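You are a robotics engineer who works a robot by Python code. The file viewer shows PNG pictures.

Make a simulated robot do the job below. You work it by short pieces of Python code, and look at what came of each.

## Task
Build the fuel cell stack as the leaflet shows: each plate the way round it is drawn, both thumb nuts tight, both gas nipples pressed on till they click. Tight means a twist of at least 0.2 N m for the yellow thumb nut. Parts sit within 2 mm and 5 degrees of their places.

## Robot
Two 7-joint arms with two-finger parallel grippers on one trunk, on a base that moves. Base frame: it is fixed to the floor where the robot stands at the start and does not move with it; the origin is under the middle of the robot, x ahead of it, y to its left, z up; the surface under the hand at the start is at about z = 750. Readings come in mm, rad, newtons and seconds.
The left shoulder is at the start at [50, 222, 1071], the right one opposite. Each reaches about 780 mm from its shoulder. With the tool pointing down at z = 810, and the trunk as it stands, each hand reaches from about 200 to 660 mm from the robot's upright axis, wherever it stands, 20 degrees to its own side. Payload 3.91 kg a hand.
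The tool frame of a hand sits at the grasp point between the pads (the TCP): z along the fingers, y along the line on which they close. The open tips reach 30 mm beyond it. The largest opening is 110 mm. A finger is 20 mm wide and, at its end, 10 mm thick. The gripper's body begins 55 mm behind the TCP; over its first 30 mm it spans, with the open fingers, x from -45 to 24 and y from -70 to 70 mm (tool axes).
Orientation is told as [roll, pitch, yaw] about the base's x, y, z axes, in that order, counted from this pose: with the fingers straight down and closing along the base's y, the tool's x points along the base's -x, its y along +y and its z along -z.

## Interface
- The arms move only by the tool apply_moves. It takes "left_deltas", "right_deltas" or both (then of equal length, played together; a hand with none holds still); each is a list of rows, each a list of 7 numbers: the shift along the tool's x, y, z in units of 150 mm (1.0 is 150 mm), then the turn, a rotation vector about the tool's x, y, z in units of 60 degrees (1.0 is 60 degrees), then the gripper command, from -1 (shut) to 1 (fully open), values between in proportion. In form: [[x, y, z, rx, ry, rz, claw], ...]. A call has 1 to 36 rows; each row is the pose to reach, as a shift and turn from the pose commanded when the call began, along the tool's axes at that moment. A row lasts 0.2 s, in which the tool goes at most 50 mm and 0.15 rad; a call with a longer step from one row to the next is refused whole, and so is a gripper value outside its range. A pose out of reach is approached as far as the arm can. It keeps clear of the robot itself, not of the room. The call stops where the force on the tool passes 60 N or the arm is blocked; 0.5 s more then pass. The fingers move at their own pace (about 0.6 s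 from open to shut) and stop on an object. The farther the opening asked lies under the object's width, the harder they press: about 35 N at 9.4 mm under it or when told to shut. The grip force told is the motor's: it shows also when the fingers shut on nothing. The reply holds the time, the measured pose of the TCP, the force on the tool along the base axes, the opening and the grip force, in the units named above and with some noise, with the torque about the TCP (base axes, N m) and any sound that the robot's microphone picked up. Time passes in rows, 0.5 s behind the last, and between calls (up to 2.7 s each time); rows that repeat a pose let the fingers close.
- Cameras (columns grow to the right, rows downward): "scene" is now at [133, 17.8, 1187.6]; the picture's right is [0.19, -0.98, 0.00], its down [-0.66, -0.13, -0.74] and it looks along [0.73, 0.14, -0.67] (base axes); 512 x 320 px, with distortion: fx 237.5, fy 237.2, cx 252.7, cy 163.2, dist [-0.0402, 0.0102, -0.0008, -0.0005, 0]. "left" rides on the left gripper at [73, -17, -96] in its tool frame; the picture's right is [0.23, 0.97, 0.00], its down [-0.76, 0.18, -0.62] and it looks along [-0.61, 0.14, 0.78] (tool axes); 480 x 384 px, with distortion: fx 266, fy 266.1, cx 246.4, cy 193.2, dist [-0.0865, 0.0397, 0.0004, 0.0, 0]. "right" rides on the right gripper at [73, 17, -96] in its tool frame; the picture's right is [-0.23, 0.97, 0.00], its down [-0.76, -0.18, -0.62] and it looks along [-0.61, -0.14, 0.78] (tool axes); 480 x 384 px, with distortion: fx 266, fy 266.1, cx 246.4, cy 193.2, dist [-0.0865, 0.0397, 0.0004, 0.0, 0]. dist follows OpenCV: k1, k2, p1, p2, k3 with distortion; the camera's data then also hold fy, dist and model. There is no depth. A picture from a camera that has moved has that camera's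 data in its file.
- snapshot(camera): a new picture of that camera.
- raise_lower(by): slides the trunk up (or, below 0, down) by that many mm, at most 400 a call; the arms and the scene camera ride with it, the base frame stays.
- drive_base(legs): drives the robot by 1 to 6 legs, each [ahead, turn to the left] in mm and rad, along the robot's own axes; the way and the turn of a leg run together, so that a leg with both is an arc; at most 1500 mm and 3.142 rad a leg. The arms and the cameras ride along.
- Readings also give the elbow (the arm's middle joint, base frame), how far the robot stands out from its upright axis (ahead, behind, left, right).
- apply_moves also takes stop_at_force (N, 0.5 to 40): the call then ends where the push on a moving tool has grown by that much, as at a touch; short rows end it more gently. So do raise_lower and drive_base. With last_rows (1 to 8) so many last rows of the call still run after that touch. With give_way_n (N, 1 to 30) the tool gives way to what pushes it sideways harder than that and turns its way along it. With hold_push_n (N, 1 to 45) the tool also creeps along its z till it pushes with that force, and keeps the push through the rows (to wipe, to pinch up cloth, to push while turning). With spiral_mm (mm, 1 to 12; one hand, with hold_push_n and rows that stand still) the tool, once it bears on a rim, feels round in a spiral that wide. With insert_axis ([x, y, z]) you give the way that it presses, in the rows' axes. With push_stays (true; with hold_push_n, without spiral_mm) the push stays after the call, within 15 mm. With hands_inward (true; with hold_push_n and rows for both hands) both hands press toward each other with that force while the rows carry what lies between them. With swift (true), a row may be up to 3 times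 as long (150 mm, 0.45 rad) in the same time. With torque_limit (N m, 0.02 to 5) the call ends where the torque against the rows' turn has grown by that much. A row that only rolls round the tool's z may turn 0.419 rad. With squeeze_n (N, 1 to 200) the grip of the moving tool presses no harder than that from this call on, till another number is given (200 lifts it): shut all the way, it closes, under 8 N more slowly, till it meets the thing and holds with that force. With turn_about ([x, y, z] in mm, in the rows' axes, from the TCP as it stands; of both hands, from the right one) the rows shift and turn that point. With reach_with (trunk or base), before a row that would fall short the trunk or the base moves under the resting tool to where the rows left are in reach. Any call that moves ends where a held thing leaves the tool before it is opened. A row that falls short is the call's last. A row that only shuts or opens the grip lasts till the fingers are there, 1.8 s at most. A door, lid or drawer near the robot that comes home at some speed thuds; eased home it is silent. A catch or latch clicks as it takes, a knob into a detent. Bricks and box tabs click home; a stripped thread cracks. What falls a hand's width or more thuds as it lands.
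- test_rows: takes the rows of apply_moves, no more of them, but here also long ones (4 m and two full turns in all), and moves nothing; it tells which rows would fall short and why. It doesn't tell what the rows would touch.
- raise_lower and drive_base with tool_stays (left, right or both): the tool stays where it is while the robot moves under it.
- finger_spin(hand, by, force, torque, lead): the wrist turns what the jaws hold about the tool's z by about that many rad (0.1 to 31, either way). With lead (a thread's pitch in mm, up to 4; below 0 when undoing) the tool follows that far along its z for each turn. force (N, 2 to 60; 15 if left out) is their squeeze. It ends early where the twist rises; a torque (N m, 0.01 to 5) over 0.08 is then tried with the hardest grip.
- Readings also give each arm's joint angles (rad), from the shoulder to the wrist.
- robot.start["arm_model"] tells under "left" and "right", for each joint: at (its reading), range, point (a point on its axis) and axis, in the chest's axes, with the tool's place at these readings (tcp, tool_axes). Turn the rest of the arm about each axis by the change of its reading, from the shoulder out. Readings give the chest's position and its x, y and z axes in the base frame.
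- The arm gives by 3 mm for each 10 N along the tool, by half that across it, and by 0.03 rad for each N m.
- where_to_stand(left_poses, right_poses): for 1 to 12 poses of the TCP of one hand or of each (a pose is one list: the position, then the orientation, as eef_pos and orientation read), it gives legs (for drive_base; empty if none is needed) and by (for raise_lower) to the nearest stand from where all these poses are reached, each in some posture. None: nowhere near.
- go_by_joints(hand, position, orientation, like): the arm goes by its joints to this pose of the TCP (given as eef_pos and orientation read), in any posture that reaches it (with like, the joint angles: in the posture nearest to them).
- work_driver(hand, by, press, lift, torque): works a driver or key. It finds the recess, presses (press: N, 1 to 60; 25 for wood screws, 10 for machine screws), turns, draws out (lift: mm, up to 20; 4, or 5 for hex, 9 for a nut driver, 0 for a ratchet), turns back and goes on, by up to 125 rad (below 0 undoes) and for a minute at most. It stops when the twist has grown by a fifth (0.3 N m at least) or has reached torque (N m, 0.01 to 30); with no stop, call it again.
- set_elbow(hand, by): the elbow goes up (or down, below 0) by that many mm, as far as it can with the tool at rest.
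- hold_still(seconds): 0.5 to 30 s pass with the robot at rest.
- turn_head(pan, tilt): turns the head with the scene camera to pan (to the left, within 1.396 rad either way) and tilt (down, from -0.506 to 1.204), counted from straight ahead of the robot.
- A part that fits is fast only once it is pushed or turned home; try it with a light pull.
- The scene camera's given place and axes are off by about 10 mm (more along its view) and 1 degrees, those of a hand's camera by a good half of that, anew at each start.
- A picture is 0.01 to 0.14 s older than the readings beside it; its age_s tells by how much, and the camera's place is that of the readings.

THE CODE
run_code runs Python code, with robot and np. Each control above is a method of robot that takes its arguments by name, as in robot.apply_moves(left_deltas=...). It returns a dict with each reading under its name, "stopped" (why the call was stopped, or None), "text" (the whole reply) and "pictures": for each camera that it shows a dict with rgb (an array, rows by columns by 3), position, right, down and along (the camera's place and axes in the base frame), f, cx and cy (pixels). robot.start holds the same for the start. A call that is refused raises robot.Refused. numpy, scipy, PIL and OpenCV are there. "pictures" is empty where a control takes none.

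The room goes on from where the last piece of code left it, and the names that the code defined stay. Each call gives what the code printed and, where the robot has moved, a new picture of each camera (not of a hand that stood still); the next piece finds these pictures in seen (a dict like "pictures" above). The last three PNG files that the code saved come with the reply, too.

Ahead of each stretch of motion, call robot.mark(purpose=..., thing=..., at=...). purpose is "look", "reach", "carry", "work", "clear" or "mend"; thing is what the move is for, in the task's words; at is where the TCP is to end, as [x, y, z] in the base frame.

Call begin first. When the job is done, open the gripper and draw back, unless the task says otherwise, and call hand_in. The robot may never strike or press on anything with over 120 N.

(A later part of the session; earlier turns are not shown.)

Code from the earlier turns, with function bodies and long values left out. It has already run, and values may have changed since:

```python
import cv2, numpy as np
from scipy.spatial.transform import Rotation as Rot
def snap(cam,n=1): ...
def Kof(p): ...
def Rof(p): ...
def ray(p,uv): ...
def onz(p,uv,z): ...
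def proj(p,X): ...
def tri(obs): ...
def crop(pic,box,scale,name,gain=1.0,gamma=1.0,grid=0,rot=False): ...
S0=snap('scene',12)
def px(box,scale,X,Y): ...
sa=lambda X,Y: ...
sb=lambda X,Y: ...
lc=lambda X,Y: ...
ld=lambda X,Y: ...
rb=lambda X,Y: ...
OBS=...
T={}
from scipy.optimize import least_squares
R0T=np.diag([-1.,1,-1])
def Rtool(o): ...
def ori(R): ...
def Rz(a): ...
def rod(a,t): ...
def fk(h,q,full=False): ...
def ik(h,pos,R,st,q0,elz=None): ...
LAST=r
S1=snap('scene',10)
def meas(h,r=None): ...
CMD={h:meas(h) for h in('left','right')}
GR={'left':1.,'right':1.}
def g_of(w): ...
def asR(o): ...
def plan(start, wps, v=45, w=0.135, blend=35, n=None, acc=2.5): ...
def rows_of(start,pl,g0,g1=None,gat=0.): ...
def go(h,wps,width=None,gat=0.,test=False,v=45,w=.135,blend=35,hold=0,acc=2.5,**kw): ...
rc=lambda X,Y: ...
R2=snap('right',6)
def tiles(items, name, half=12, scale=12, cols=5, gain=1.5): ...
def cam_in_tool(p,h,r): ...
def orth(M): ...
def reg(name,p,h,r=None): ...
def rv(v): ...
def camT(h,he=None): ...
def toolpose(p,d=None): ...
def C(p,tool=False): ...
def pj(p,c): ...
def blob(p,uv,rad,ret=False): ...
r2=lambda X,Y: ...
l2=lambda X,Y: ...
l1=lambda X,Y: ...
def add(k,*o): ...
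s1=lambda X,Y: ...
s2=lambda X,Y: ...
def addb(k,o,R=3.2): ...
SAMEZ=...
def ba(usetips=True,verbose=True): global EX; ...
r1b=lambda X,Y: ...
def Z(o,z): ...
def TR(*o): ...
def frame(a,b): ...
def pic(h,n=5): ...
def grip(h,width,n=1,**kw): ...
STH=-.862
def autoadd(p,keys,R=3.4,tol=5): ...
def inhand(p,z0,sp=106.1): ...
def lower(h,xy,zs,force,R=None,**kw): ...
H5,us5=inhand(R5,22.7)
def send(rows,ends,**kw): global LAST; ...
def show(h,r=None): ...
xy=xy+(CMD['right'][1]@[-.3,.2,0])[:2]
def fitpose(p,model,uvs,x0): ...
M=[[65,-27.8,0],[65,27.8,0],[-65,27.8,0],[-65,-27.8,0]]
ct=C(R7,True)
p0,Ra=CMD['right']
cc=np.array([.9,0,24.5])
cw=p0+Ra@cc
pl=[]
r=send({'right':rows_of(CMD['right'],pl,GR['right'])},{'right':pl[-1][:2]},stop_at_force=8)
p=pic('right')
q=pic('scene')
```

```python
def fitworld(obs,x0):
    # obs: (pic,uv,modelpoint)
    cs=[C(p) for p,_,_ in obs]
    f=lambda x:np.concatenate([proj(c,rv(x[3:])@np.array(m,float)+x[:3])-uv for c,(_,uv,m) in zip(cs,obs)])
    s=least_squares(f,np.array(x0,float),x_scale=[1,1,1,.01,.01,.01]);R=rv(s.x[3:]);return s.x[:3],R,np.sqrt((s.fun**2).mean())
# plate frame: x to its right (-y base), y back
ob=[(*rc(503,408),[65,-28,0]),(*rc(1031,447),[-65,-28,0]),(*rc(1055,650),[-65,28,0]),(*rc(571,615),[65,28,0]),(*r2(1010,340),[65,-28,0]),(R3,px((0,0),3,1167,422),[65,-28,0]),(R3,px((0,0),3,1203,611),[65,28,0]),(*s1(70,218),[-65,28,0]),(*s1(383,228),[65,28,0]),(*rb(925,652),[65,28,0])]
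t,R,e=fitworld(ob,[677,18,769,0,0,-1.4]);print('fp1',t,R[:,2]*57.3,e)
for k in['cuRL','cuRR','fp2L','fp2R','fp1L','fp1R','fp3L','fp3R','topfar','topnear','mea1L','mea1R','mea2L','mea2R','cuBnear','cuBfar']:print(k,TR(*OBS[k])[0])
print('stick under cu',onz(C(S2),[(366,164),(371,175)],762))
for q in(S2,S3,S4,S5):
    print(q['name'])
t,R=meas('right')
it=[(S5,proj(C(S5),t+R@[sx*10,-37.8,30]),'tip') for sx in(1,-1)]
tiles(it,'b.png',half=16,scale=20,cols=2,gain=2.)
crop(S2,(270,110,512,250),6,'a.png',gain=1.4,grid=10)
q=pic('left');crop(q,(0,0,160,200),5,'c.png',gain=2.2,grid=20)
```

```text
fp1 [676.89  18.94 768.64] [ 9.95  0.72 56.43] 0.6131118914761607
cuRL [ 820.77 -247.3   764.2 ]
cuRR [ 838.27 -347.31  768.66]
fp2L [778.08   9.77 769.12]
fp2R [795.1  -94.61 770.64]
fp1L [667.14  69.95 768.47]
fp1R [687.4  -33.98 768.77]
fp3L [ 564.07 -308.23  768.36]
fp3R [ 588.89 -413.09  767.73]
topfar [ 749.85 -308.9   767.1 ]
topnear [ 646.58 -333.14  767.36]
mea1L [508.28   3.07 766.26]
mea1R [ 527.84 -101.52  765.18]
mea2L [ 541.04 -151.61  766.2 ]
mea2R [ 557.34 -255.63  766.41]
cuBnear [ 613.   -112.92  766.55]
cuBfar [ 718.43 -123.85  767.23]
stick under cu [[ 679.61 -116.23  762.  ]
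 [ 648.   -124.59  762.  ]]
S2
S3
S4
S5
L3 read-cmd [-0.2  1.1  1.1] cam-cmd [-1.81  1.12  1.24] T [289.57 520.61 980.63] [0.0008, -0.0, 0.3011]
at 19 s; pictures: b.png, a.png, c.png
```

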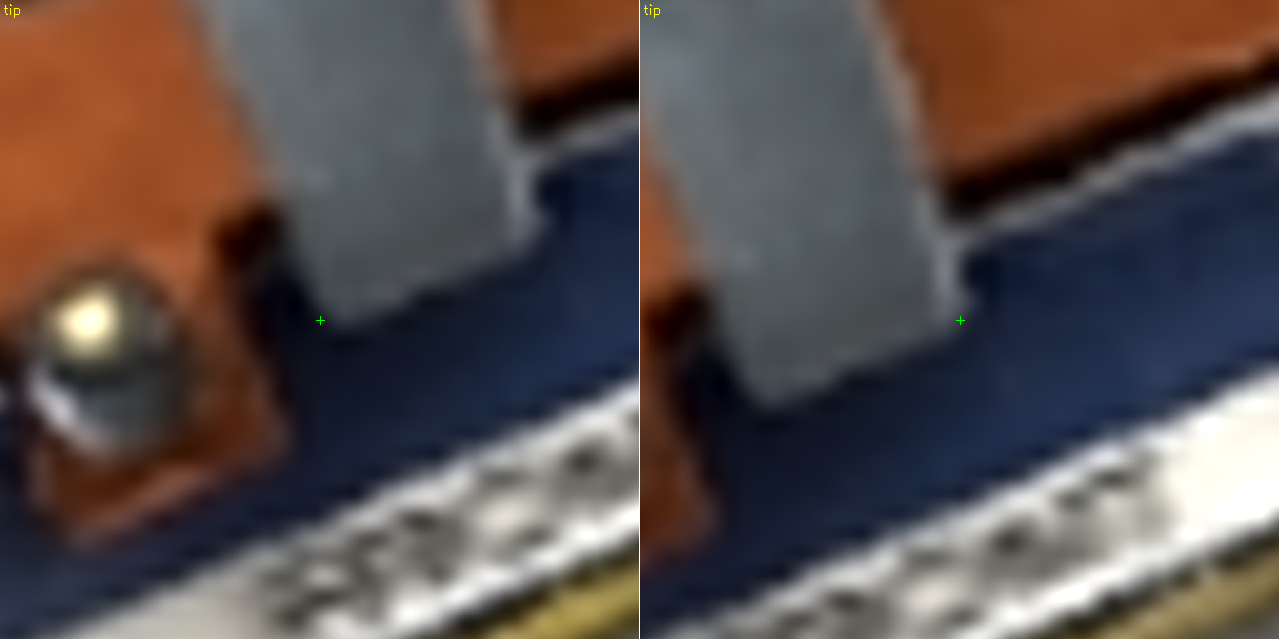

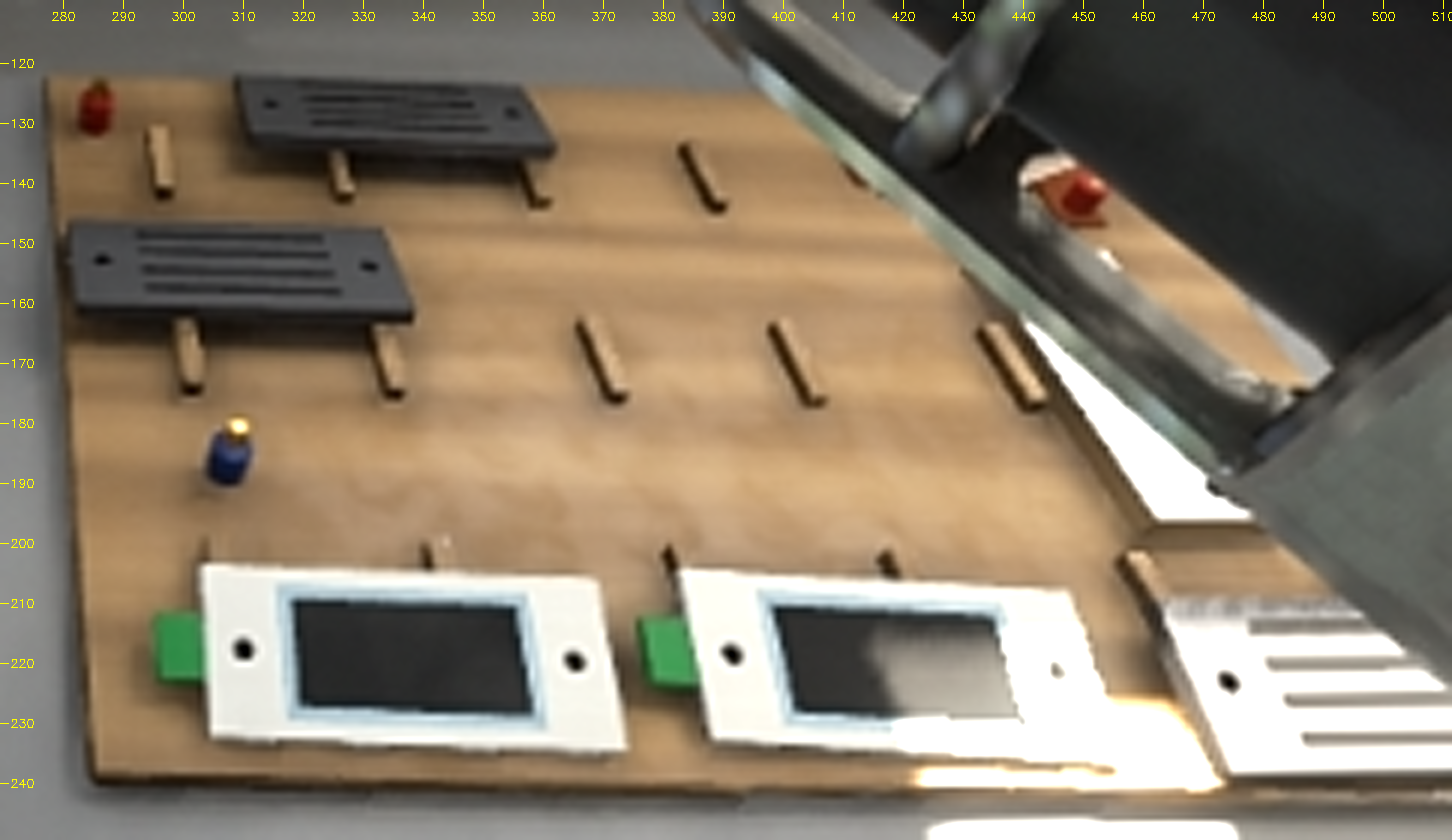

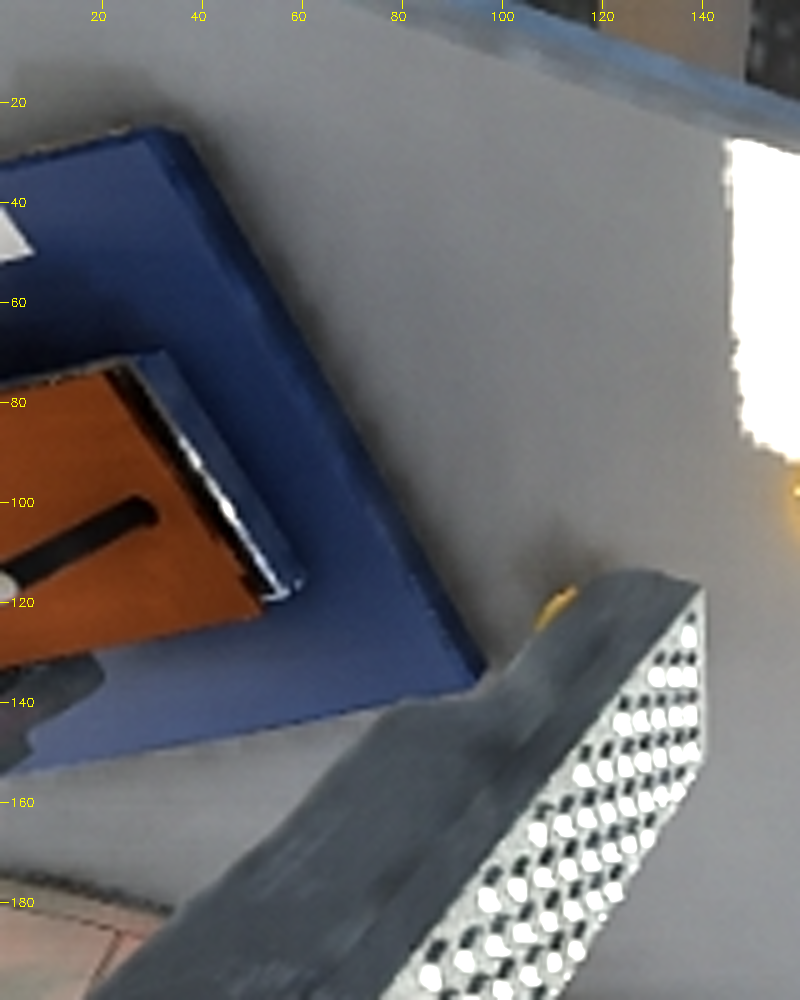

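```python
robot.mark(purpose='clear',thing='copper plate with the black terminal',at=[476,277,807])
r=grip('right',76)
CMD['right']=meas('right')
p=pic('right');crop(p,(100,0,400,280),4,'a.png',gain=1.5,grid=20)
q=pic('scene');crop(q,(100,140,240,260),8,'b.png',gain=1.6,grid=10)
q=pic('left');crop(q,(0,0,160,200),5,'c.png',gain=2.2,grid=20)
```

```text
t=20.0 right pos [475.4 277.  806.7] ori [-0.001, 0.074, -0.867] | meas-cmd [-0.55 -1.03  2.77] [0.02, 0.018, -0.003] | F [0.3, -0.4, 0.8] T [0.01, 0.0, 0.01] w 75.4 gf 0.0
R9 read-cmd [0. 0. 0.] cam-cmd [-1.15  1.76  0.32] T [475.17 277.35 806.76] [-0.0024, 0.0741, -0.8667]
L4 read-cmd [-0.1  1.4  1.1] cam-cmd [-1.79  1.41  1.25] T [289.61 520.77 980.63] [0.0008, -0.0001, 0.3011]
at 20 s; pictures: scene, right, a.png, b.png, c.png
```

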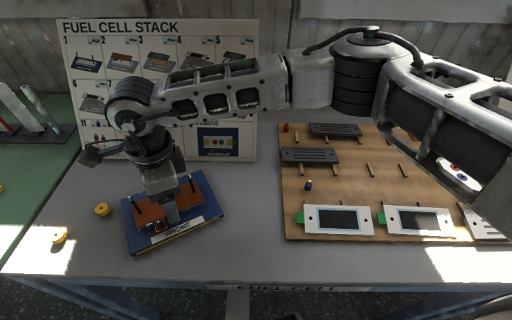

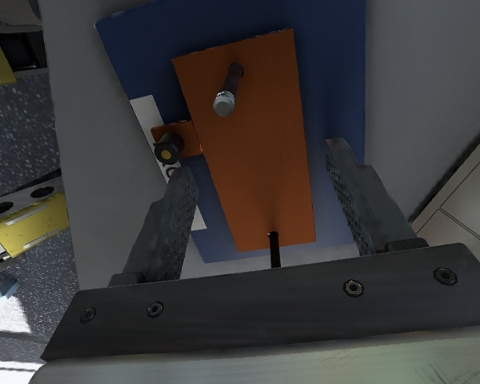

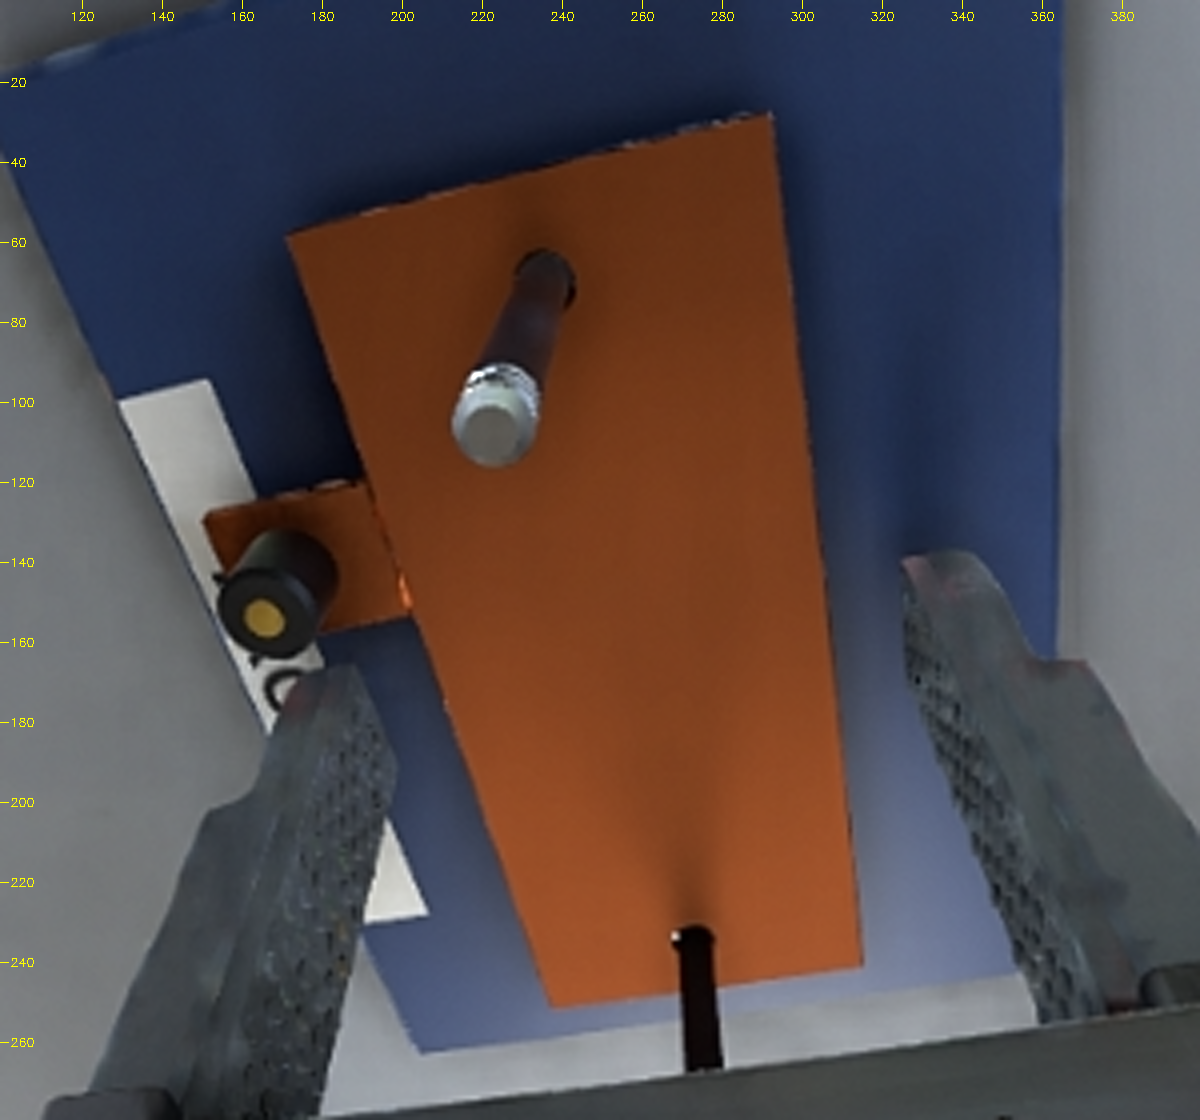

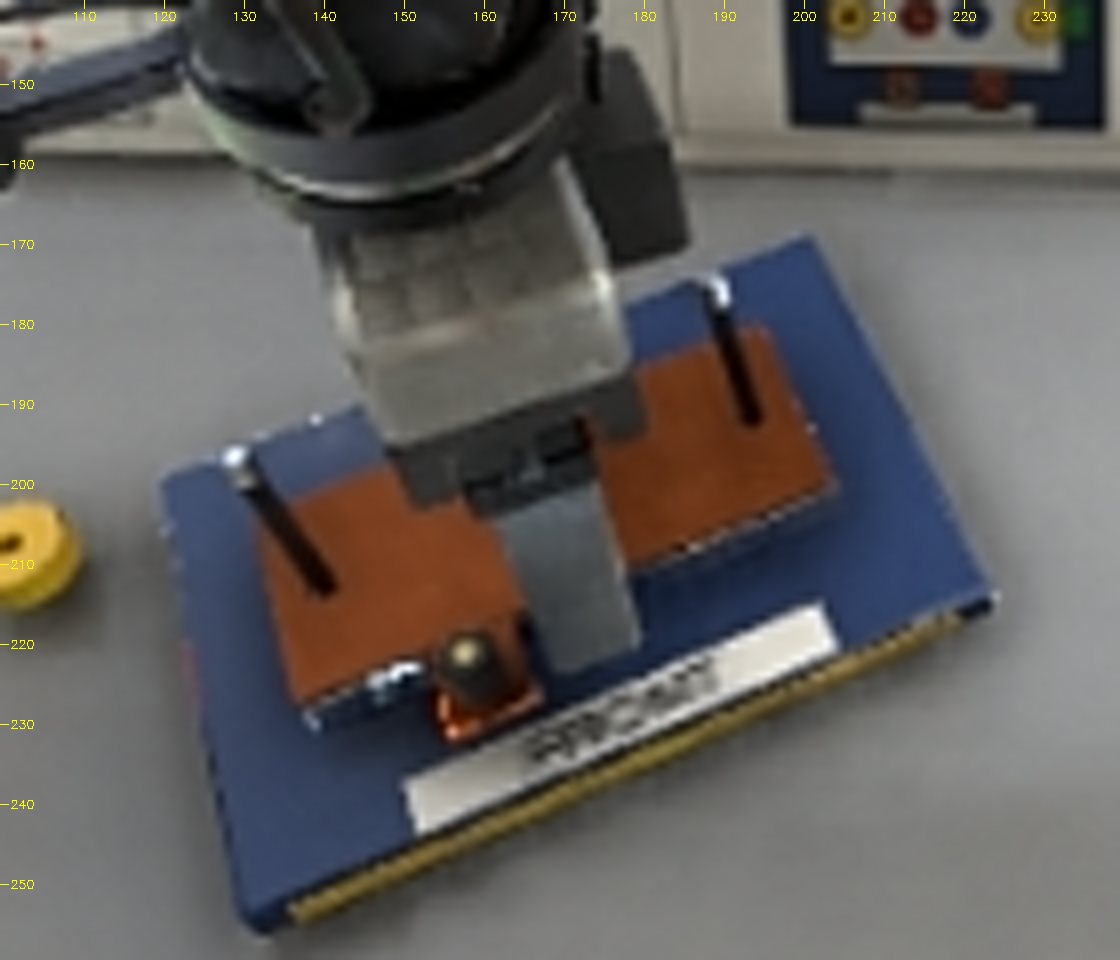

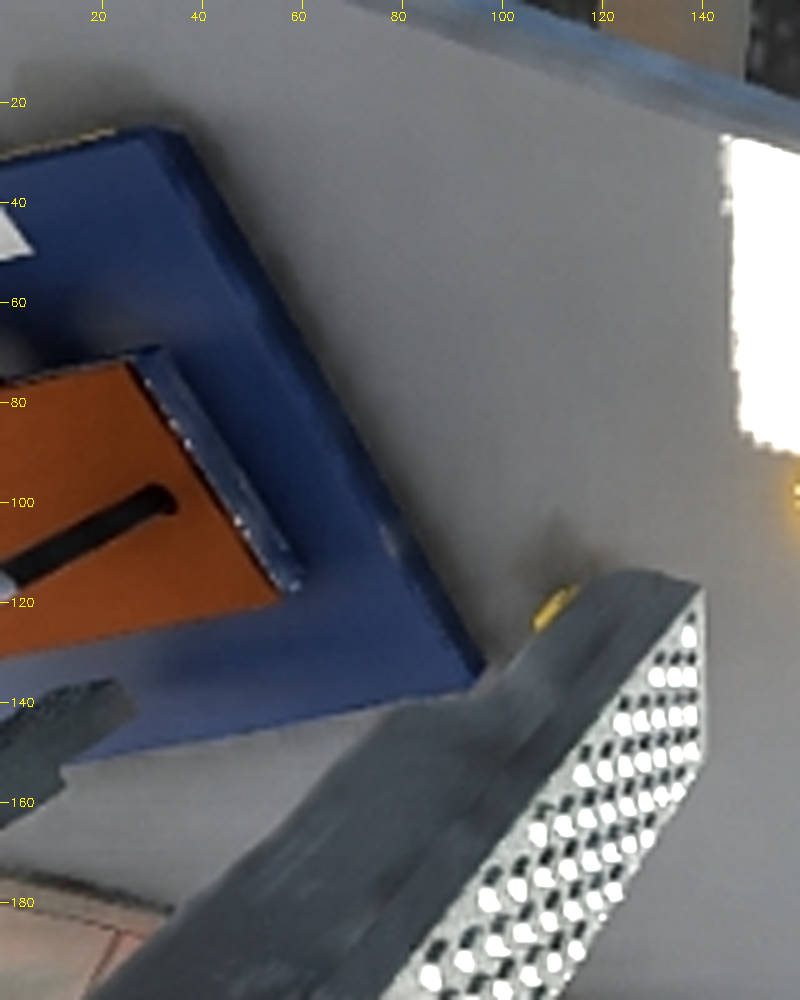

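```python
M=[[65,-28,0],[65,28,0],[-65,28,0],[-65,-28,0]]
x,e=fitpose(R9,M,[px((100,0),4,*a) for a in[(286,238),(772,117),(863,966),(552,1008)]],[0,0,30,0,0,0]);print(x[:3],np.degrees(x[3:]),e)
t,R=toolpose(R9);print(t+R@x[:3],ori(R@rv(x[3:])))
x,e=fitpose(R4,M,[px((100,0),4,*a) for a in[(252,245),(780,109),(863,973),(549,1017)]],[0,0,30,0,0,0]);print(x[:3],np.degrees(x[3:]),e)
print('tip',onz(C(R9),px((100,0),4,492,433),832.5),onz(C(R9),px((100,0),4,119,402),761.3),T['lab4'],onz(C(R9),px((100,0),4,428,914),761.3),T['lab2'])
print('stick',TR((R3,px((0,0),3,1148,207)),r2(993,197),rc(520,268),rb(884,512)))
crop(R3,(370,40,480,240),6,'a.png',gain=1.8,grid=10)
crop(R3,(0,0,160,300),4,'b.png',gain=1.3,grid=10)
```

```text
[-1.05  0.18 30.62] [-0.2  -3.68 -0.13] 0.0893430507972208
[474.46 278.35 776.15] [ 0.    0.01 -0.86]
[ 0.66 -0.08 23.72] [ 0.34 -0.26 -0.2 ] 0.2875287025999435
tip [439.88 318.18 832.5 ] [393.74 274.61 761.3 ] [393.98 275.99 761.24] [469.96 207.78 761.3 ] [470.58 208.71 761.25]
stick (array([632.9 , -48.08, 761.19]), [np.float64(1.1241217802068546), np.float64(0.2925561118227801), np.float64(0.45026452004701306), np.float64(0.5634480035071765)])
at 20 s; pictures: a.png, b.png
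```

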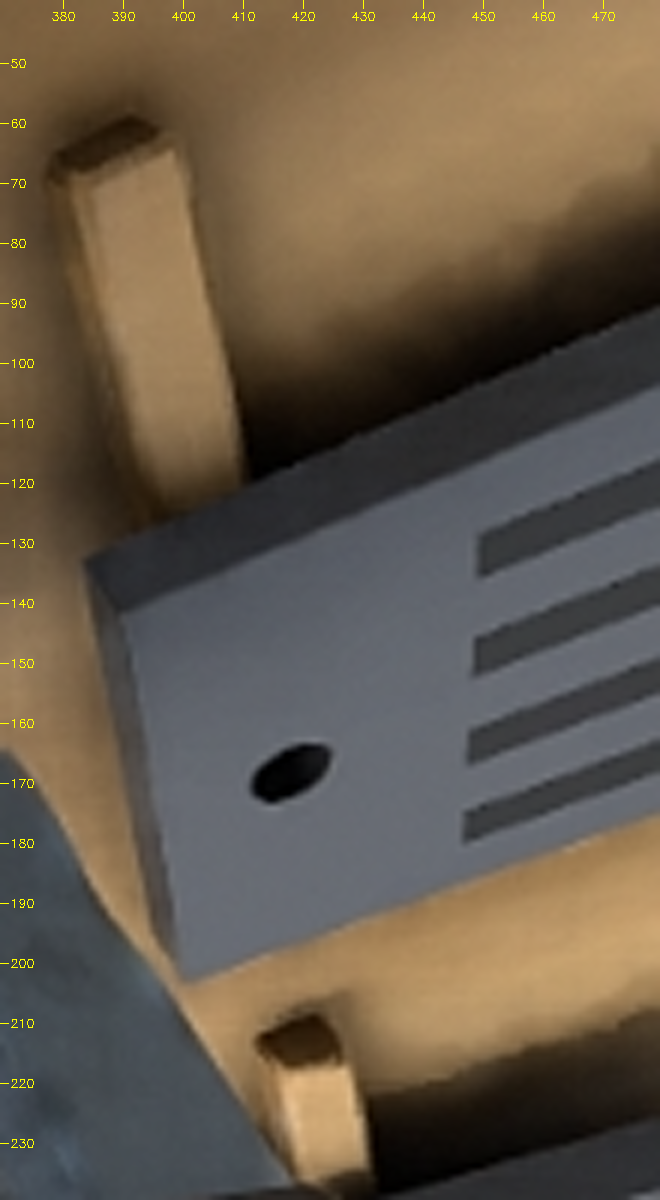

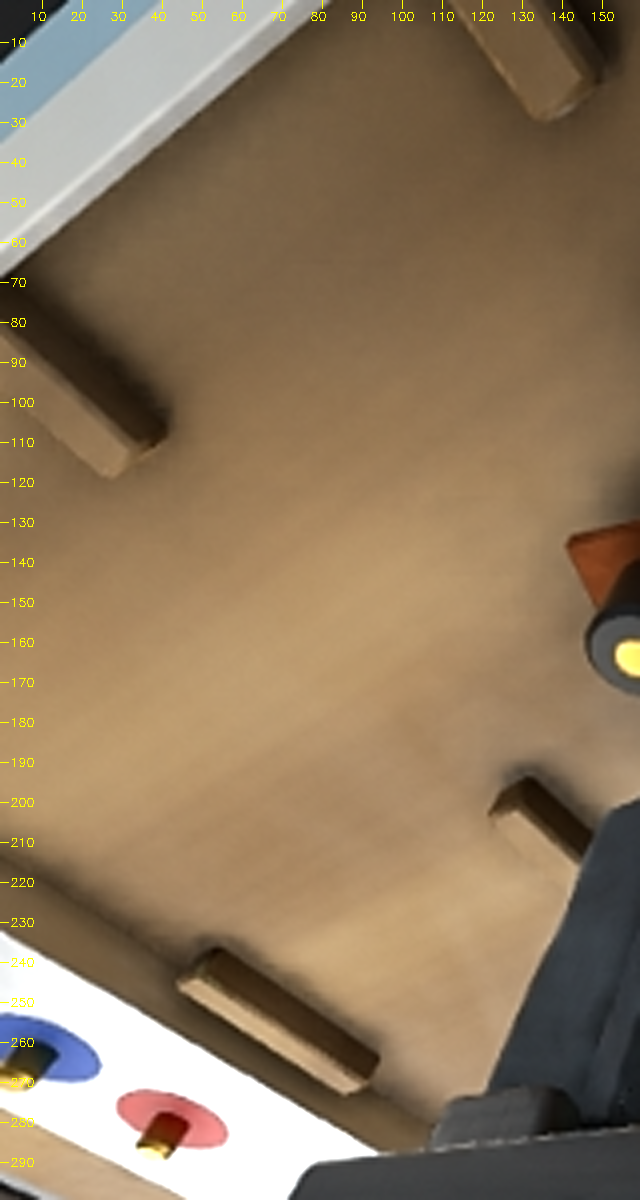

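```python
r3=lambda X,Y:(R3,px((370,40),6,X,Y))
ob=[(*rc(503,408),[65,-28,0]),(*rc(1031,447),[-65,-28,0]),(*rc(1055,650),[-65,28,0]),(*rc(571,615),[65,28,0]),(*r2(1010,340),[65,-28,0]),(*r3(121,614),[65,-28,0]),(*r3(186,984),[65,28,0]),(*s1(70,218),[-65,28,0]),(*s1(383,228),[65,28,0]),(*rb(925,652),[65,28,0])]
hl=lambda a,b:[(p,uv,[-53.05,0,0]) for p,uv in OBS[a]]+[(p,uv,[53.05,0,0]) for p,uv in OBS[b]]
PL={}
def fp(name,ob,x0):
    t,R,e=fitworld(ob,x0);PL[name]=(t,R);print(name,t,'rpy deg',Rot.from_matrix(R).as_euler('xyz',degrees=True),'rms',round(e,2))
fp('fp1',ob+hl('fp1L','fp1R'),[677,18,769,0,0,-1.4])
t,R=PL['fp1']
print([(k,proj(C(R3),t+R@[65,-28,-k])-proj(C(R3),t+R@[65,-28,0])) for k in(7,8,9,10)],np.array([82-121,562-614])/6)
fp('fp2',[(*rc(303,755),[65,-28,0]),(*rc(770,798),[-65,-28,0]),(*rc(806,940),[-65,28,0]),(*rc(382,903),[65,28,0]),(*r2(866,692),[65,-28,0]),(*r2(913,758),[65,28,0]),(*r2(1278,554),[-65,-28,0]),(*r2(1270,644),[-65,28,0]),(*rb(835,816),[65,28,0])]+hl('fp2L','fp2R'),[787,-42,769,0,0,-1.4])
fp('fp3',[(*rb(262,430),[-65,-28,0]),(*rb(331,541),[-65,28,0]),(*rb(122,633),[65,28,0]),(*sb(1012,547),[-65,-28,0]),(*sb(1327,530),[65,-28,0]),(*s1(1230,773),[-65,-28,0]),(*s1(1160,599),[-65,28,0])]+hl('fp3L','fp3R'),[575,-360,769,0,0,-1.4])
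fp('mea1',[(*rb(981,119),[-65,-28,0]),(*rb(1026,272),[-65,28,0]),(*rb(711,392),[65,28,0]),(*rb(655,257),[65,-28,0]),(*s1(199,563),[-65,28,0]),(*s1(596,578),[65,28,0]),(*s1(629,748),[65,-28,0]),(*s1(209,735),[-65,-28,0])]+hl('mea1L','mea1R'),[518,-50,766,0,0,-1.4])
fp('mea2',[(*rb(597,295),[-65,-28,0]),(*rb(652,426),[-65,28,0]),(*rb(387,524),[65,28,0]),(*s1(678,568),[-65,28,0]),(*s1(1069,591),[65,28,0]),(*s1(712,738),[-65,-28,0]),(*r2(84,311),[65,28,0])]+hl('mea2L','mea2R'),[550,-204,766,0,0,-1.4])
fp('cuR',[(*rb(577,817),[-65,-28,0]),(*rb(626,873),[-65,28,0]),(*rb(447,928),[65,28,0]),(*rb(395,874),[65,-28,0]),(*s1(806,99),[-65,28,0]),(*s1(1082,105),[65,28,0]),(*s1(1145,186),[65,-28,0]),(*s1(856,182),[-65,-28,0])]+hl('cuRL','cuRR'),[830,-298,766,0,0,-1.4])
fp('top',[(*r2(90,489),[65,-28,0]),(*r2(313,787),[-65,28,0]),(*s1(975,250),[-65,-28,0]),(*s1(1109,250),[-65,28,0]),(*s1(1310,517),[65,28,0]),(*s1(1156,521),[65,-28,0]),(*rb(494,782),[-65,-28,0])]+hl('topfar','topnear'),[700,-320,766,0,0,-2.9])
LB=onz(C(S1),px((50,10),6,1232,908),750);LM=TR((S0,px((80,30),7,1136,624)),ld(90,908))[0];print(LB,LM,TR((S0,px((80,30),7,1155,70)),(S2,(258.5,18.5))))
t,R=toolpose(R4);c2=C(S2);im=S2['rgbf'].copy()
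for x in(60,80,100,120):print(x,proj(c2,t+R@[x,13,-100]),proj(c2,t+R@[x,-10,-110]))
crop(S2,(30,0,200,200),5,'a.png',gain=2.2,grid=10)
```

```text
fp1 [676.87  18.63 768.97] rpy deg [-10.81   0.67 -78.6 ] rms 0.51
[(7, array([-6.06, -8.79])), (8, array([ -6.9, -10. ])), (9, array([ -7.72, -11.19])), (10, array([ -8.54, -12.37]))] [-6.5  -8.67]
fp2 [787.41 -42.38 768.79] rpy deg [-13.09  -0.1  -80.63] rms 0.35
fp3 [ 575.11 -359.51  769.35] rpy deg [ 13.25  -0.14 -77.34] rms 0.39
mea1 [518.08 -49.01 765.71] rpy deg [ 12.36  -0.13 -79.68] rms 0.21
mea2 [ 549.41 -203.9   765.9 ] rpy deg [ 12.23   0.3  -80.95] rms 0.12
cuR [ 837.59 -302.55  759.86] rpy deg [  0.02  -0.35 -77.92] rms 0.28
top [ 698.4  -321.2   767.15] rpy deg [   0.61    0.03 -166.74] rms 0.19
[641.02 140.92 750.  ] [683.77 157.7  835.1 ] (array([ 794.15,  169.95, 1010.07]), [np.float64(0.13205082788789607), np.float64(0.13205082788798814)])
60 [ 78.12 128.63] [ 74.21 133.32]
80 [ 61.07 133.48] [ 55.81 138.63]
100 [ 43.4  138.51] [ 36.69 144.14]
120 [ 25.07 143.72] [ 16.78 149.87]
at 20 s; pictures: a.png
```

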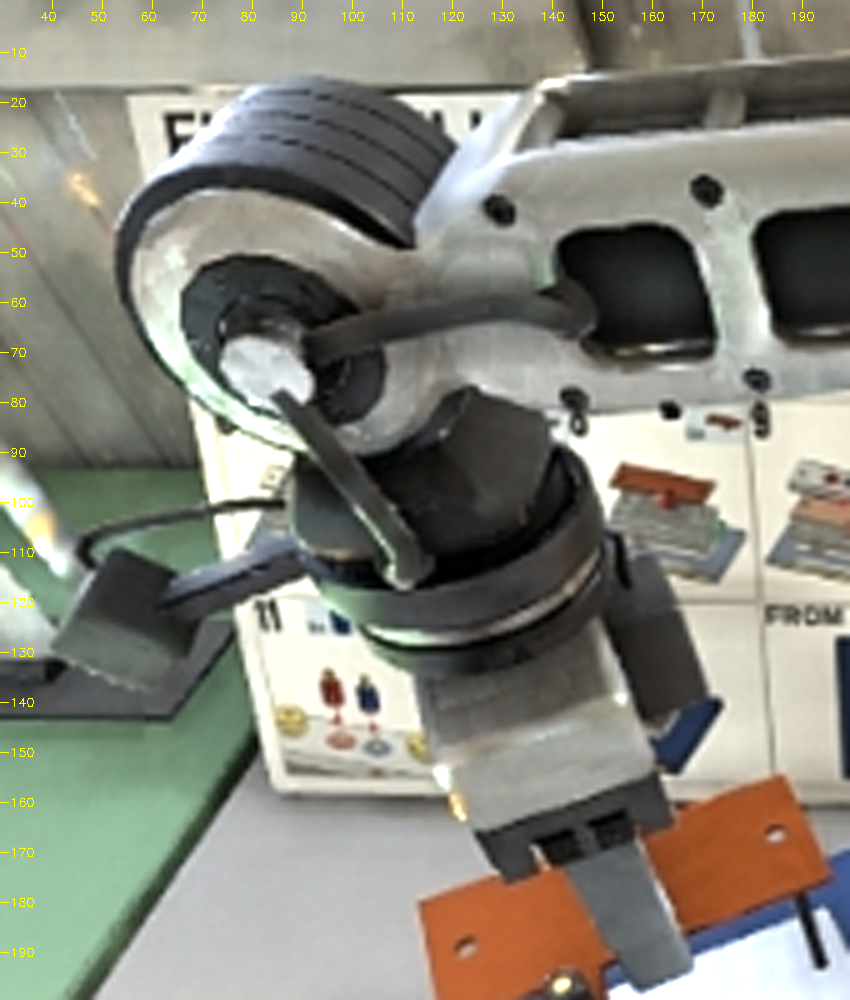

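```python
def gpose(name,ov,up=0,roll=None,dx=0):
    t,R=PL[name];e=Rot.from_matrix(R).as_euler('xyz');e[1]=0
    if roll is not None:e[0]=np.radians(roll)
    Rt=Rtool(e);return t-Rt[:,2]*(30-ov+up)+Rt[:,0]*dx,Rt
g,Rg=gpose('fp1',3.5,35)
robot.mark(purpose='reach',thing='first flow plate',at=list(gpose('fp1',3.5)[0]))
p0=CMD['right'][0]
wp=[([p0[0],p0[1],895],STH,22),([640,60,885],Rg,50),(g,Rg)]
go('right',wp,test=True)
r=go('right',wp,width=68,gat=.4)
p=pic('right')
def platetiles(p,name,fn='a.png',gain=1.6):
    t,R=PL[name];c=C(p)
    tiles([(p,proj(c,t+R@m),str(m)) for m in([-65,-28,0],[-53,0,0],[-65,28,0],[65,-28,0],[53,0,0],[65,28,0])],fn,cols=3,gain=gain)
platetiles(p,'fp1');crop(p,(60,0,440,280),3,'b.png',gain=1.5,grid=20)
```

```text
13 every row is in reach
t=23.1 right pos [687.6  19.4 828.9] ori [-0.191, 0.002, -1.363] | meas-cmd [-0.57 -1.51 -0.48] [0.001, 0.003, 0.009] | F [-0.6, -0.1, 0.0] T [-0.01, 0.0, 0.01] w 67.8 gf 0.0
R10 read-cmd [-0.57 -1.51 -0.48] cam-cmd [-2.24 -0.67 -0.76] T [687.52  20.25 829.06] [-0.1907, 0.0012, -1.3648]
at 23 s; pictures: scene, right, a.png, b.png
```

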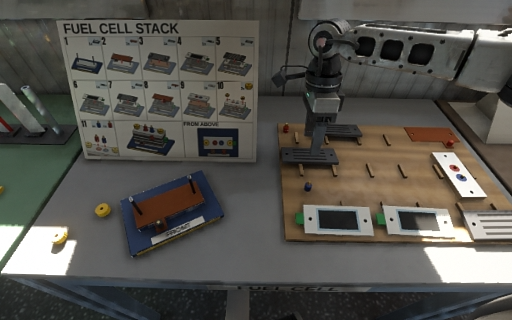

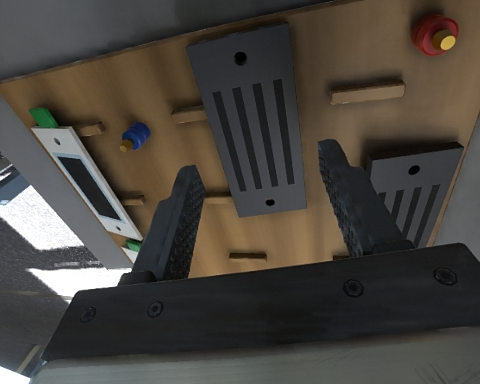

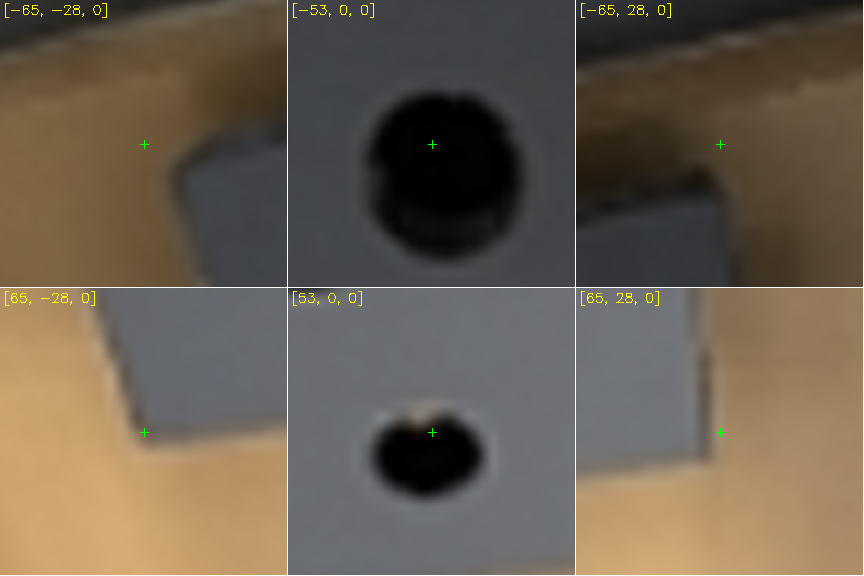

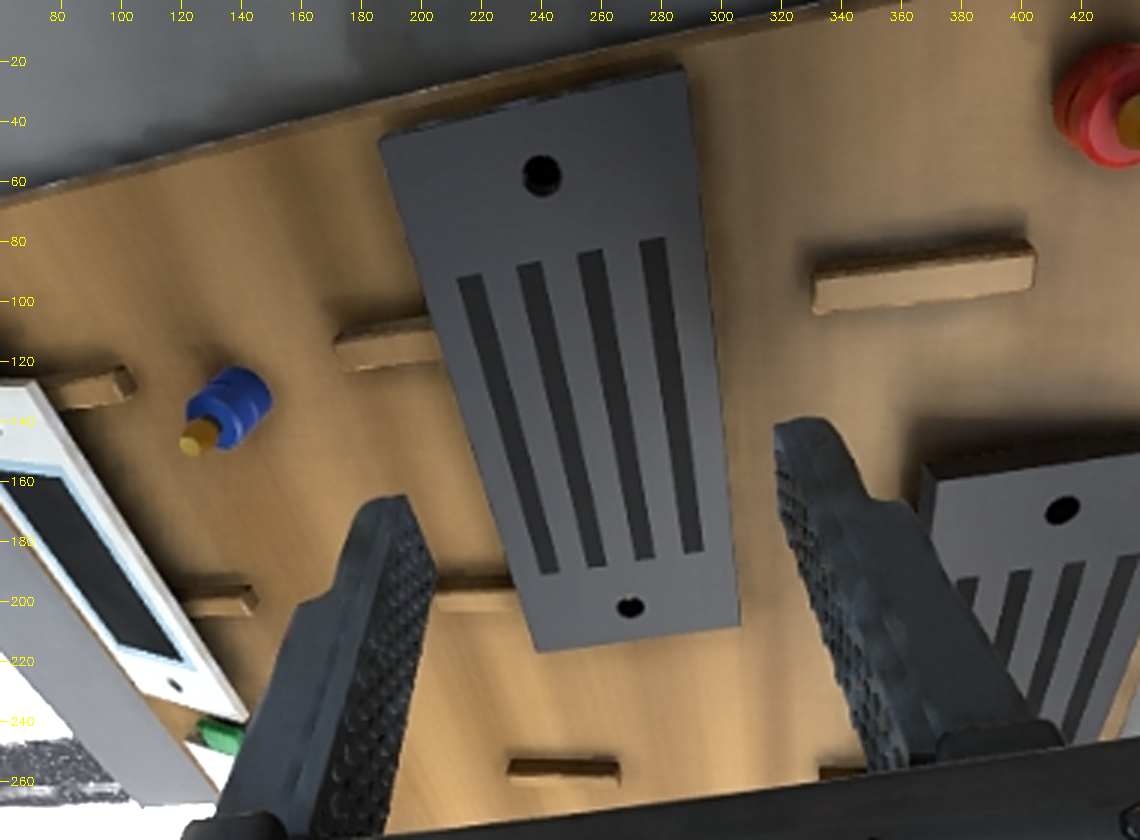

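```python
from scipy.ndimage import map_coordinates
def edgepts(p,x,L,W,rng):
    a,B=camT(p['h']);im=p['rgbf'];R=rv(x[3:]);out=[]
    E=[((s*L/2,-W/2+3),(s*L/2,W/2-3),14) for s in(1,-1)]+[((-L/2+3,s*W/2),(L/2-3,s*W/2),30) for s in(1,-1)]
    P2=lambda m:pj(p,(np.atleast_2d(m)@R.T+x[:3]-a)@B)
    c0=P2([0,0,0])[0]
    for ei,(A,Bb,n) in enumerate(E):
        A=np.r_[A,0];Bb=np.r_[Bb,0];d=(Bb-A)/np.linalg.norm(Bb-A)
        for m in np.linspace(A,Bb,n):
            u,u2=P2([m,m+d]);tn=(u2-u)/np.linalg.norm(u2-u);nn=np.array([-tn[1],tn[0]]);nn*=np.sign(nn@(u-c0))
            if not(4<u[0]<475 and 4<u[1]<380):continue
            s=np.arange(-rng-1,rng+1.01,.25);prof=0
            for k in(-1,0,1):
                q=u+k*tn+s[:,None]*nn;prof=prof+np.stack([map_coordinates(im[...,ch],[q[:,1],q[:,0]],order=1) for ch in range(3)],1)/3
            gr=np.linalg.norm(prof[4:]-prof[:-4],axis=1);ss=s[2:-2]
            if gr.max()<5:continue
            pk=[i for i in range(2,len(gr)-2) if gr[i]>=gr[i-2:i+3].max() and gr[i]>(.35 if ei==0 else .7)*gr.max()]
            if not pk:continue
            i=pk[0];w=gr[i-2:i+3]**2;out.append((m,u+nn*(ss[i-2:i+3]@w/w.sum()),nn,ei))
    return out
DIM=[129.5,55.6]
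def fitplate(p,x0,holes=(1,-1),free=False,fn='a.png',dim=None,gain=1.6):
    # pose of the plate's top in the tool frame (plate axes = tool axes when aligned)
    a,B=camT(p['h']);x=np.array(x0,float);dim=list(dim or DIM);hs=[]
    for s in holes:
        c=(rv(x[3:])@[53*s,0,0]+x[:3]-a)@B;hs.append(([53.*s,0,0],blob(p,pj(p,c[None])[0],3.4*266/c[2])))
    def hres(x):return np.concatenate([pj(p,((rv(x[3:6])@m+x[:3]-a)@B)[None])[0]-u for m,u in hs]) if hs else np.zeros(0)
    if len(hs)==2:
        xx=x.copy();x=least_squares(lambda y:np.r_[hres(y),(y-xx)*[.05,.05,.05,200,200,5]],x,x_scale=[1,1,1,.01,.01,.01]).x
    for rng in(4,2.5,1.8):
        E=edgepts(p,x,*dim,rng);Mm=np.array([e[0] for e in E])/[*dim,1];U=np.array([e[1] for e in E]);N=np.array([e[2] for e in E]);wt=np.array([.4 if e[3]==0 else 1 for e in E])
        def f(y):
            d=y[6:] if free else dim
            return np.r_[wt*((pj(p,((Mm*[*d,1])@rv(y[3:6]).T+y[:3]-a)@B)-U)*N).sum(1),3*hres(y)]
        s=least_squares(f,np.r_[x,dim] if free else x,loss='cauchy',f_scale=.5,x_scale='jac');x=s.x[:6]
        if free:dim=list(s.x[6:])
    print(p['name'],'plate in tool',x[:3],'deg',np.degrees(x[3:]),'med',np.median(np.abs(s.fun)).round(2),'n',len(E),'holes',hres(x),np.round(dim,2) if free else '')
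    if fn:tiles([(p,pj(p,((rv(x[3:])@m+x[:3]-a)@B)[None])[0],'') for m in([dim[0]/2,-dim[1]/2,0],[53,0,0],[dim[0]/2,dim[1]/2,0],[-dim[0]/2,-dim[1]/2,0],[-53,0,0],[-dim[0]/2,dim[1]/2,0])],fn,cols=6,scale=9,gain=gain)
    p['x']=x;return x
def guess(p,name):
    t,R=toolpose(p);tp,Rp=PL[name];Rr=R.T@Rp@R0T
    if Rr[0,0]<0:Rr=Rr@Rz(np.pi)
    return np.r_[R.T@(tp-t),Rot.from_matrix(Rr).as_rotvec()]
SAMEZ[2]=['cuBnear','cuBfar'];SAMEZ.append(['cuRL','cuRR']);SAMEZ[1]=['fp1L','fp1R'];SAMEZ+=[['fp2L','fp2R'],['fp3L','fp3R']]
autoadd(R10,['fp1L','fp1R','fp2L','mea1R'])
add('lab4',(R4,px((100,0),4,235,266)),(R6,px((100,0),3,148,226)),(R7,px((100,0),3,70,296)),(R9,px((100,0),4,119,402)))
add('lab1',(R7,px((100,0),3,140,274)),(R9,px((100,0),4,208,378)));add('lab2',(R9,px((100,0),4,428,914)))
ba(True,1)
for q in(R2,R3):fitplate(q,[0,0,q['T'][0][2]-766.2,0,0,0] if q is R3 else np.r_[R2['T'][1].T@(np.array([666.2,-118.8,766.2])-R2['T'][0]),0,0,0],free=True,fn=None)
fitplate(R4,[.7,0,23,0,0,0],free=True,fn=None)
x=fitplate(R10,guess(R10,'fp1'),free=True)
for k in['cuBnear','cuBfar','fp1L','fp1R','cuRL','topfar','trayFL','nut1','endFL','endFR','endBL','endBR','lab1','lab2','lab3','lab4']:print(k,T[k])
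```

```text
fp1L [-0.18  1.54]
fp1R [-0.6   0.69]
fp2L [-0.92  1.64]
mea1R [-1.    0.96]
right [ 9.52 -3.81 -1.05] [ 0.66 -0.14 -0.66] sd [0.45 0.29 0.82] [0.08 0.1  0.08]
left [-3.01  0.81  7.01] [ 0.46 -0.62  0.13] sd [0.5  0.39 0.85] [0.1  0.12 0.09]
scene [-8.36  2.73 -0.79] [-0.1   0.42  0.09] sd [1.53 1.51 1.22] [0.14 0.14 0.12]
EX [  9.69  30.05   0.5  105.99] [0.14 0.68 0.23 0.21]
L0 [ 0.17 -0.36 -0.53] [ 0.02 -0.13  1.54] rms 0.16 worst endBL 0.41
L1 [0.32 0.23 0.25] [ 0.16 -0.48  0.48] rms 0.18 worst endFL 0.4
L2 [-0.45 -0.4  -0.08] [-0.24  0.41 -0.54] rms 0.27 worst endFL 0.55
R0 [ 0.71  0.08 -0.17] [-0.1  -0.11  0.89] rms 0.13 worst cuBfar 0.33
R1 [-0.09  0.07  0.18] [ 0.14  0.26 -0.09] rms 0.13 worst baseBR 0.31
R10 [-0.4   0.39 -0.48] [0.15 0.09 0.06] rms 0.06 worst fp2L 0.11
R2 [-0.48  0.2   0.08] [-0.13 -0.07 -0.2 ] rms 0.09 worst cuRL 0.17
R3 [ 0.36 -0.69  0.06] [0.09 0.09 0.08] rms 0.1 worst cuBfar 0.17
R4 [ 0.1  -0.75  0.21] [-0.3   0.02  0.21] rms 0.13 worst lab4 0.17
R6 [ 0.49  0.35 -0.23] [ 0.12 -0.24 -0.11] rms 0.11 worst lab4 0.14
R7 [ 0.19 -0.03 -0.08] [ 0.02 -0.08 -0.09] rms 0.27 worst lab1 0.38
R9 [-0.14  0.51  0.25] [-0.05  0.01 -0.15] rms 0.17 worst lab1 0.24
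S0 [-0.07 -0.27  0.09] [ 0.29  0.15 -0.  ] rms 0.17 worst endBL 0.46
S1 [-0.06  0.43 -0.1 ] [-0.32 -0.16 -0.01] rms 0.16 worst cuRL 0.46
tips [np.float64(0.71), np.float64(0.28)]
R2 plate in tool [-11.61  -8.53  93.9 ] deg [ 0.31 -0.28  0.5 ] med 0.15 n 88 holes [-0.13 -0.02 -0.24 -0.05] [129.6   55.58]
R3 plate in tool [ 1.87 -0.56 20.66] deg [0.42 0.63 0.2 ] med 0.18 n 88 holes [ 0.   -0.04  0.   -0.19] [128.96  54.71]
R4 plate in tool [ 1.5   0.04 21.93] deg [-0.21  0.06 -0.21] med 0.19 n 88 holes [-0.   -0.03  0.03 -0.1 ] [129.79  55.74]
R10 plate in tool [-0.38  0.52 60.2 ] deg [-0.22  0.14  0.77] med 0.15 n 87 holes [-0.3   0.03 -0.37  0.05] [129.55  55.25]
cuBnear [ 612.48 -112.58  767.47]
cuBfar [ 717.91 -123.62  767.62]
fp1L [666.49  70.13 769.24]
fp1R [686.99 -33.85 769.24]
cuRL [ 819.22 -246.32  765.32]
topfar [ 749.3  -308.36  767.65]
trayFL [461.39  44.18 754.68]
nut1 [437.23 412.01 763.4 ]
endFL [411.48 310.22 772.97]
endFR [495.56 211.51 773.09]
endBL [452.84 345.13 773.24]
endBR [536.6  247.65 773.21]
lab1 [404.01 285.02 762.57]
lab2 [469.63 208.74 762.35]
lab3 [458.56 199.67 762.38]
lab4 [393.41 275.61 762.41]
at 23 s; pictures: a.png
```

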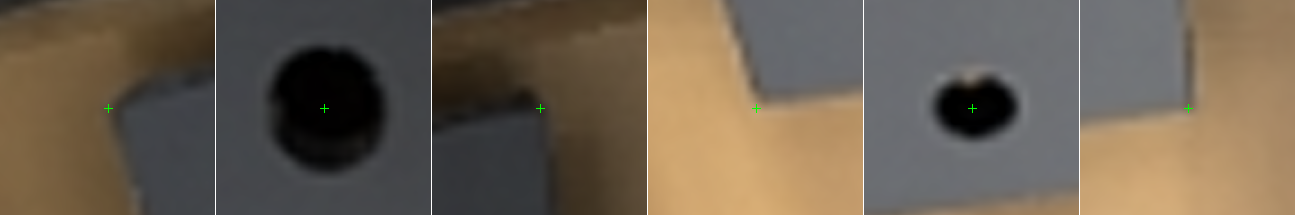

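```python
def approach(h,x,ov,roll=0.,dx=0.,dy=0.,force=3):
    # bring the hand to the plate seen at x (tool frame); roll: the plate's roll left in the tool (deg)
    p0,Ra=CMD[h];Rp=Ra@rv(x[3:]);e=ori(Rp);e[1]=0;Rn=Rtool(e)@rv([-np.radians(roll),0,0]);tg=p0+Ra@x[:3]-Rn@[dx,dy,30-ov]
    L=np.linalg.norm(tg-p0);pl=plan(CMD[h],[(tg-Rn[:,2]*min(14,L*.45),Rn,6),(tg,Rn)],v=5,acc=1.5)
    return send({h:rows_of(CMD[h],pl,GR[h])},{h:pl[-1][:2]},stop_at_force=force)
r=approach('right',x,3.5)
p=pic('right');x=fitplate(p,[0,0,26.5,0,0,0])
if abs(x[2]-26.5)<1.2 and abs(x[1])<2:
    r=grip('right',46)
    p=pic('right');x=fitplate(p,x,fn='b.png')
```

```text
t=25.1 right pos [683.1  19.7 795.4] ori [-0.181, 0.0, -1.378] | meas-cmd [ 0.63  0.4  -0.8 ] [0.001, -0.004, 0.007] | F [-0.1, 0.0, 2.5] T [0.02, -0.1, 0.04] w 67.9 gf 0.6
R11 read-cmd [ 0.63  0.4  -0.8 ] cam-cmd [-0.    0.42 -0.93] T [682.69  19.52 795.73] [-0.1822, 0.0005, -1.3811]
R11 plate in tool [-0.98 -2.15 27.66] deg [-0.12 -0.26 -0.17] med 0.2 n 87 holes [-0.19  0.04 -0.57  0.14]
at 25 s; pictures: scene, right, a.png
```

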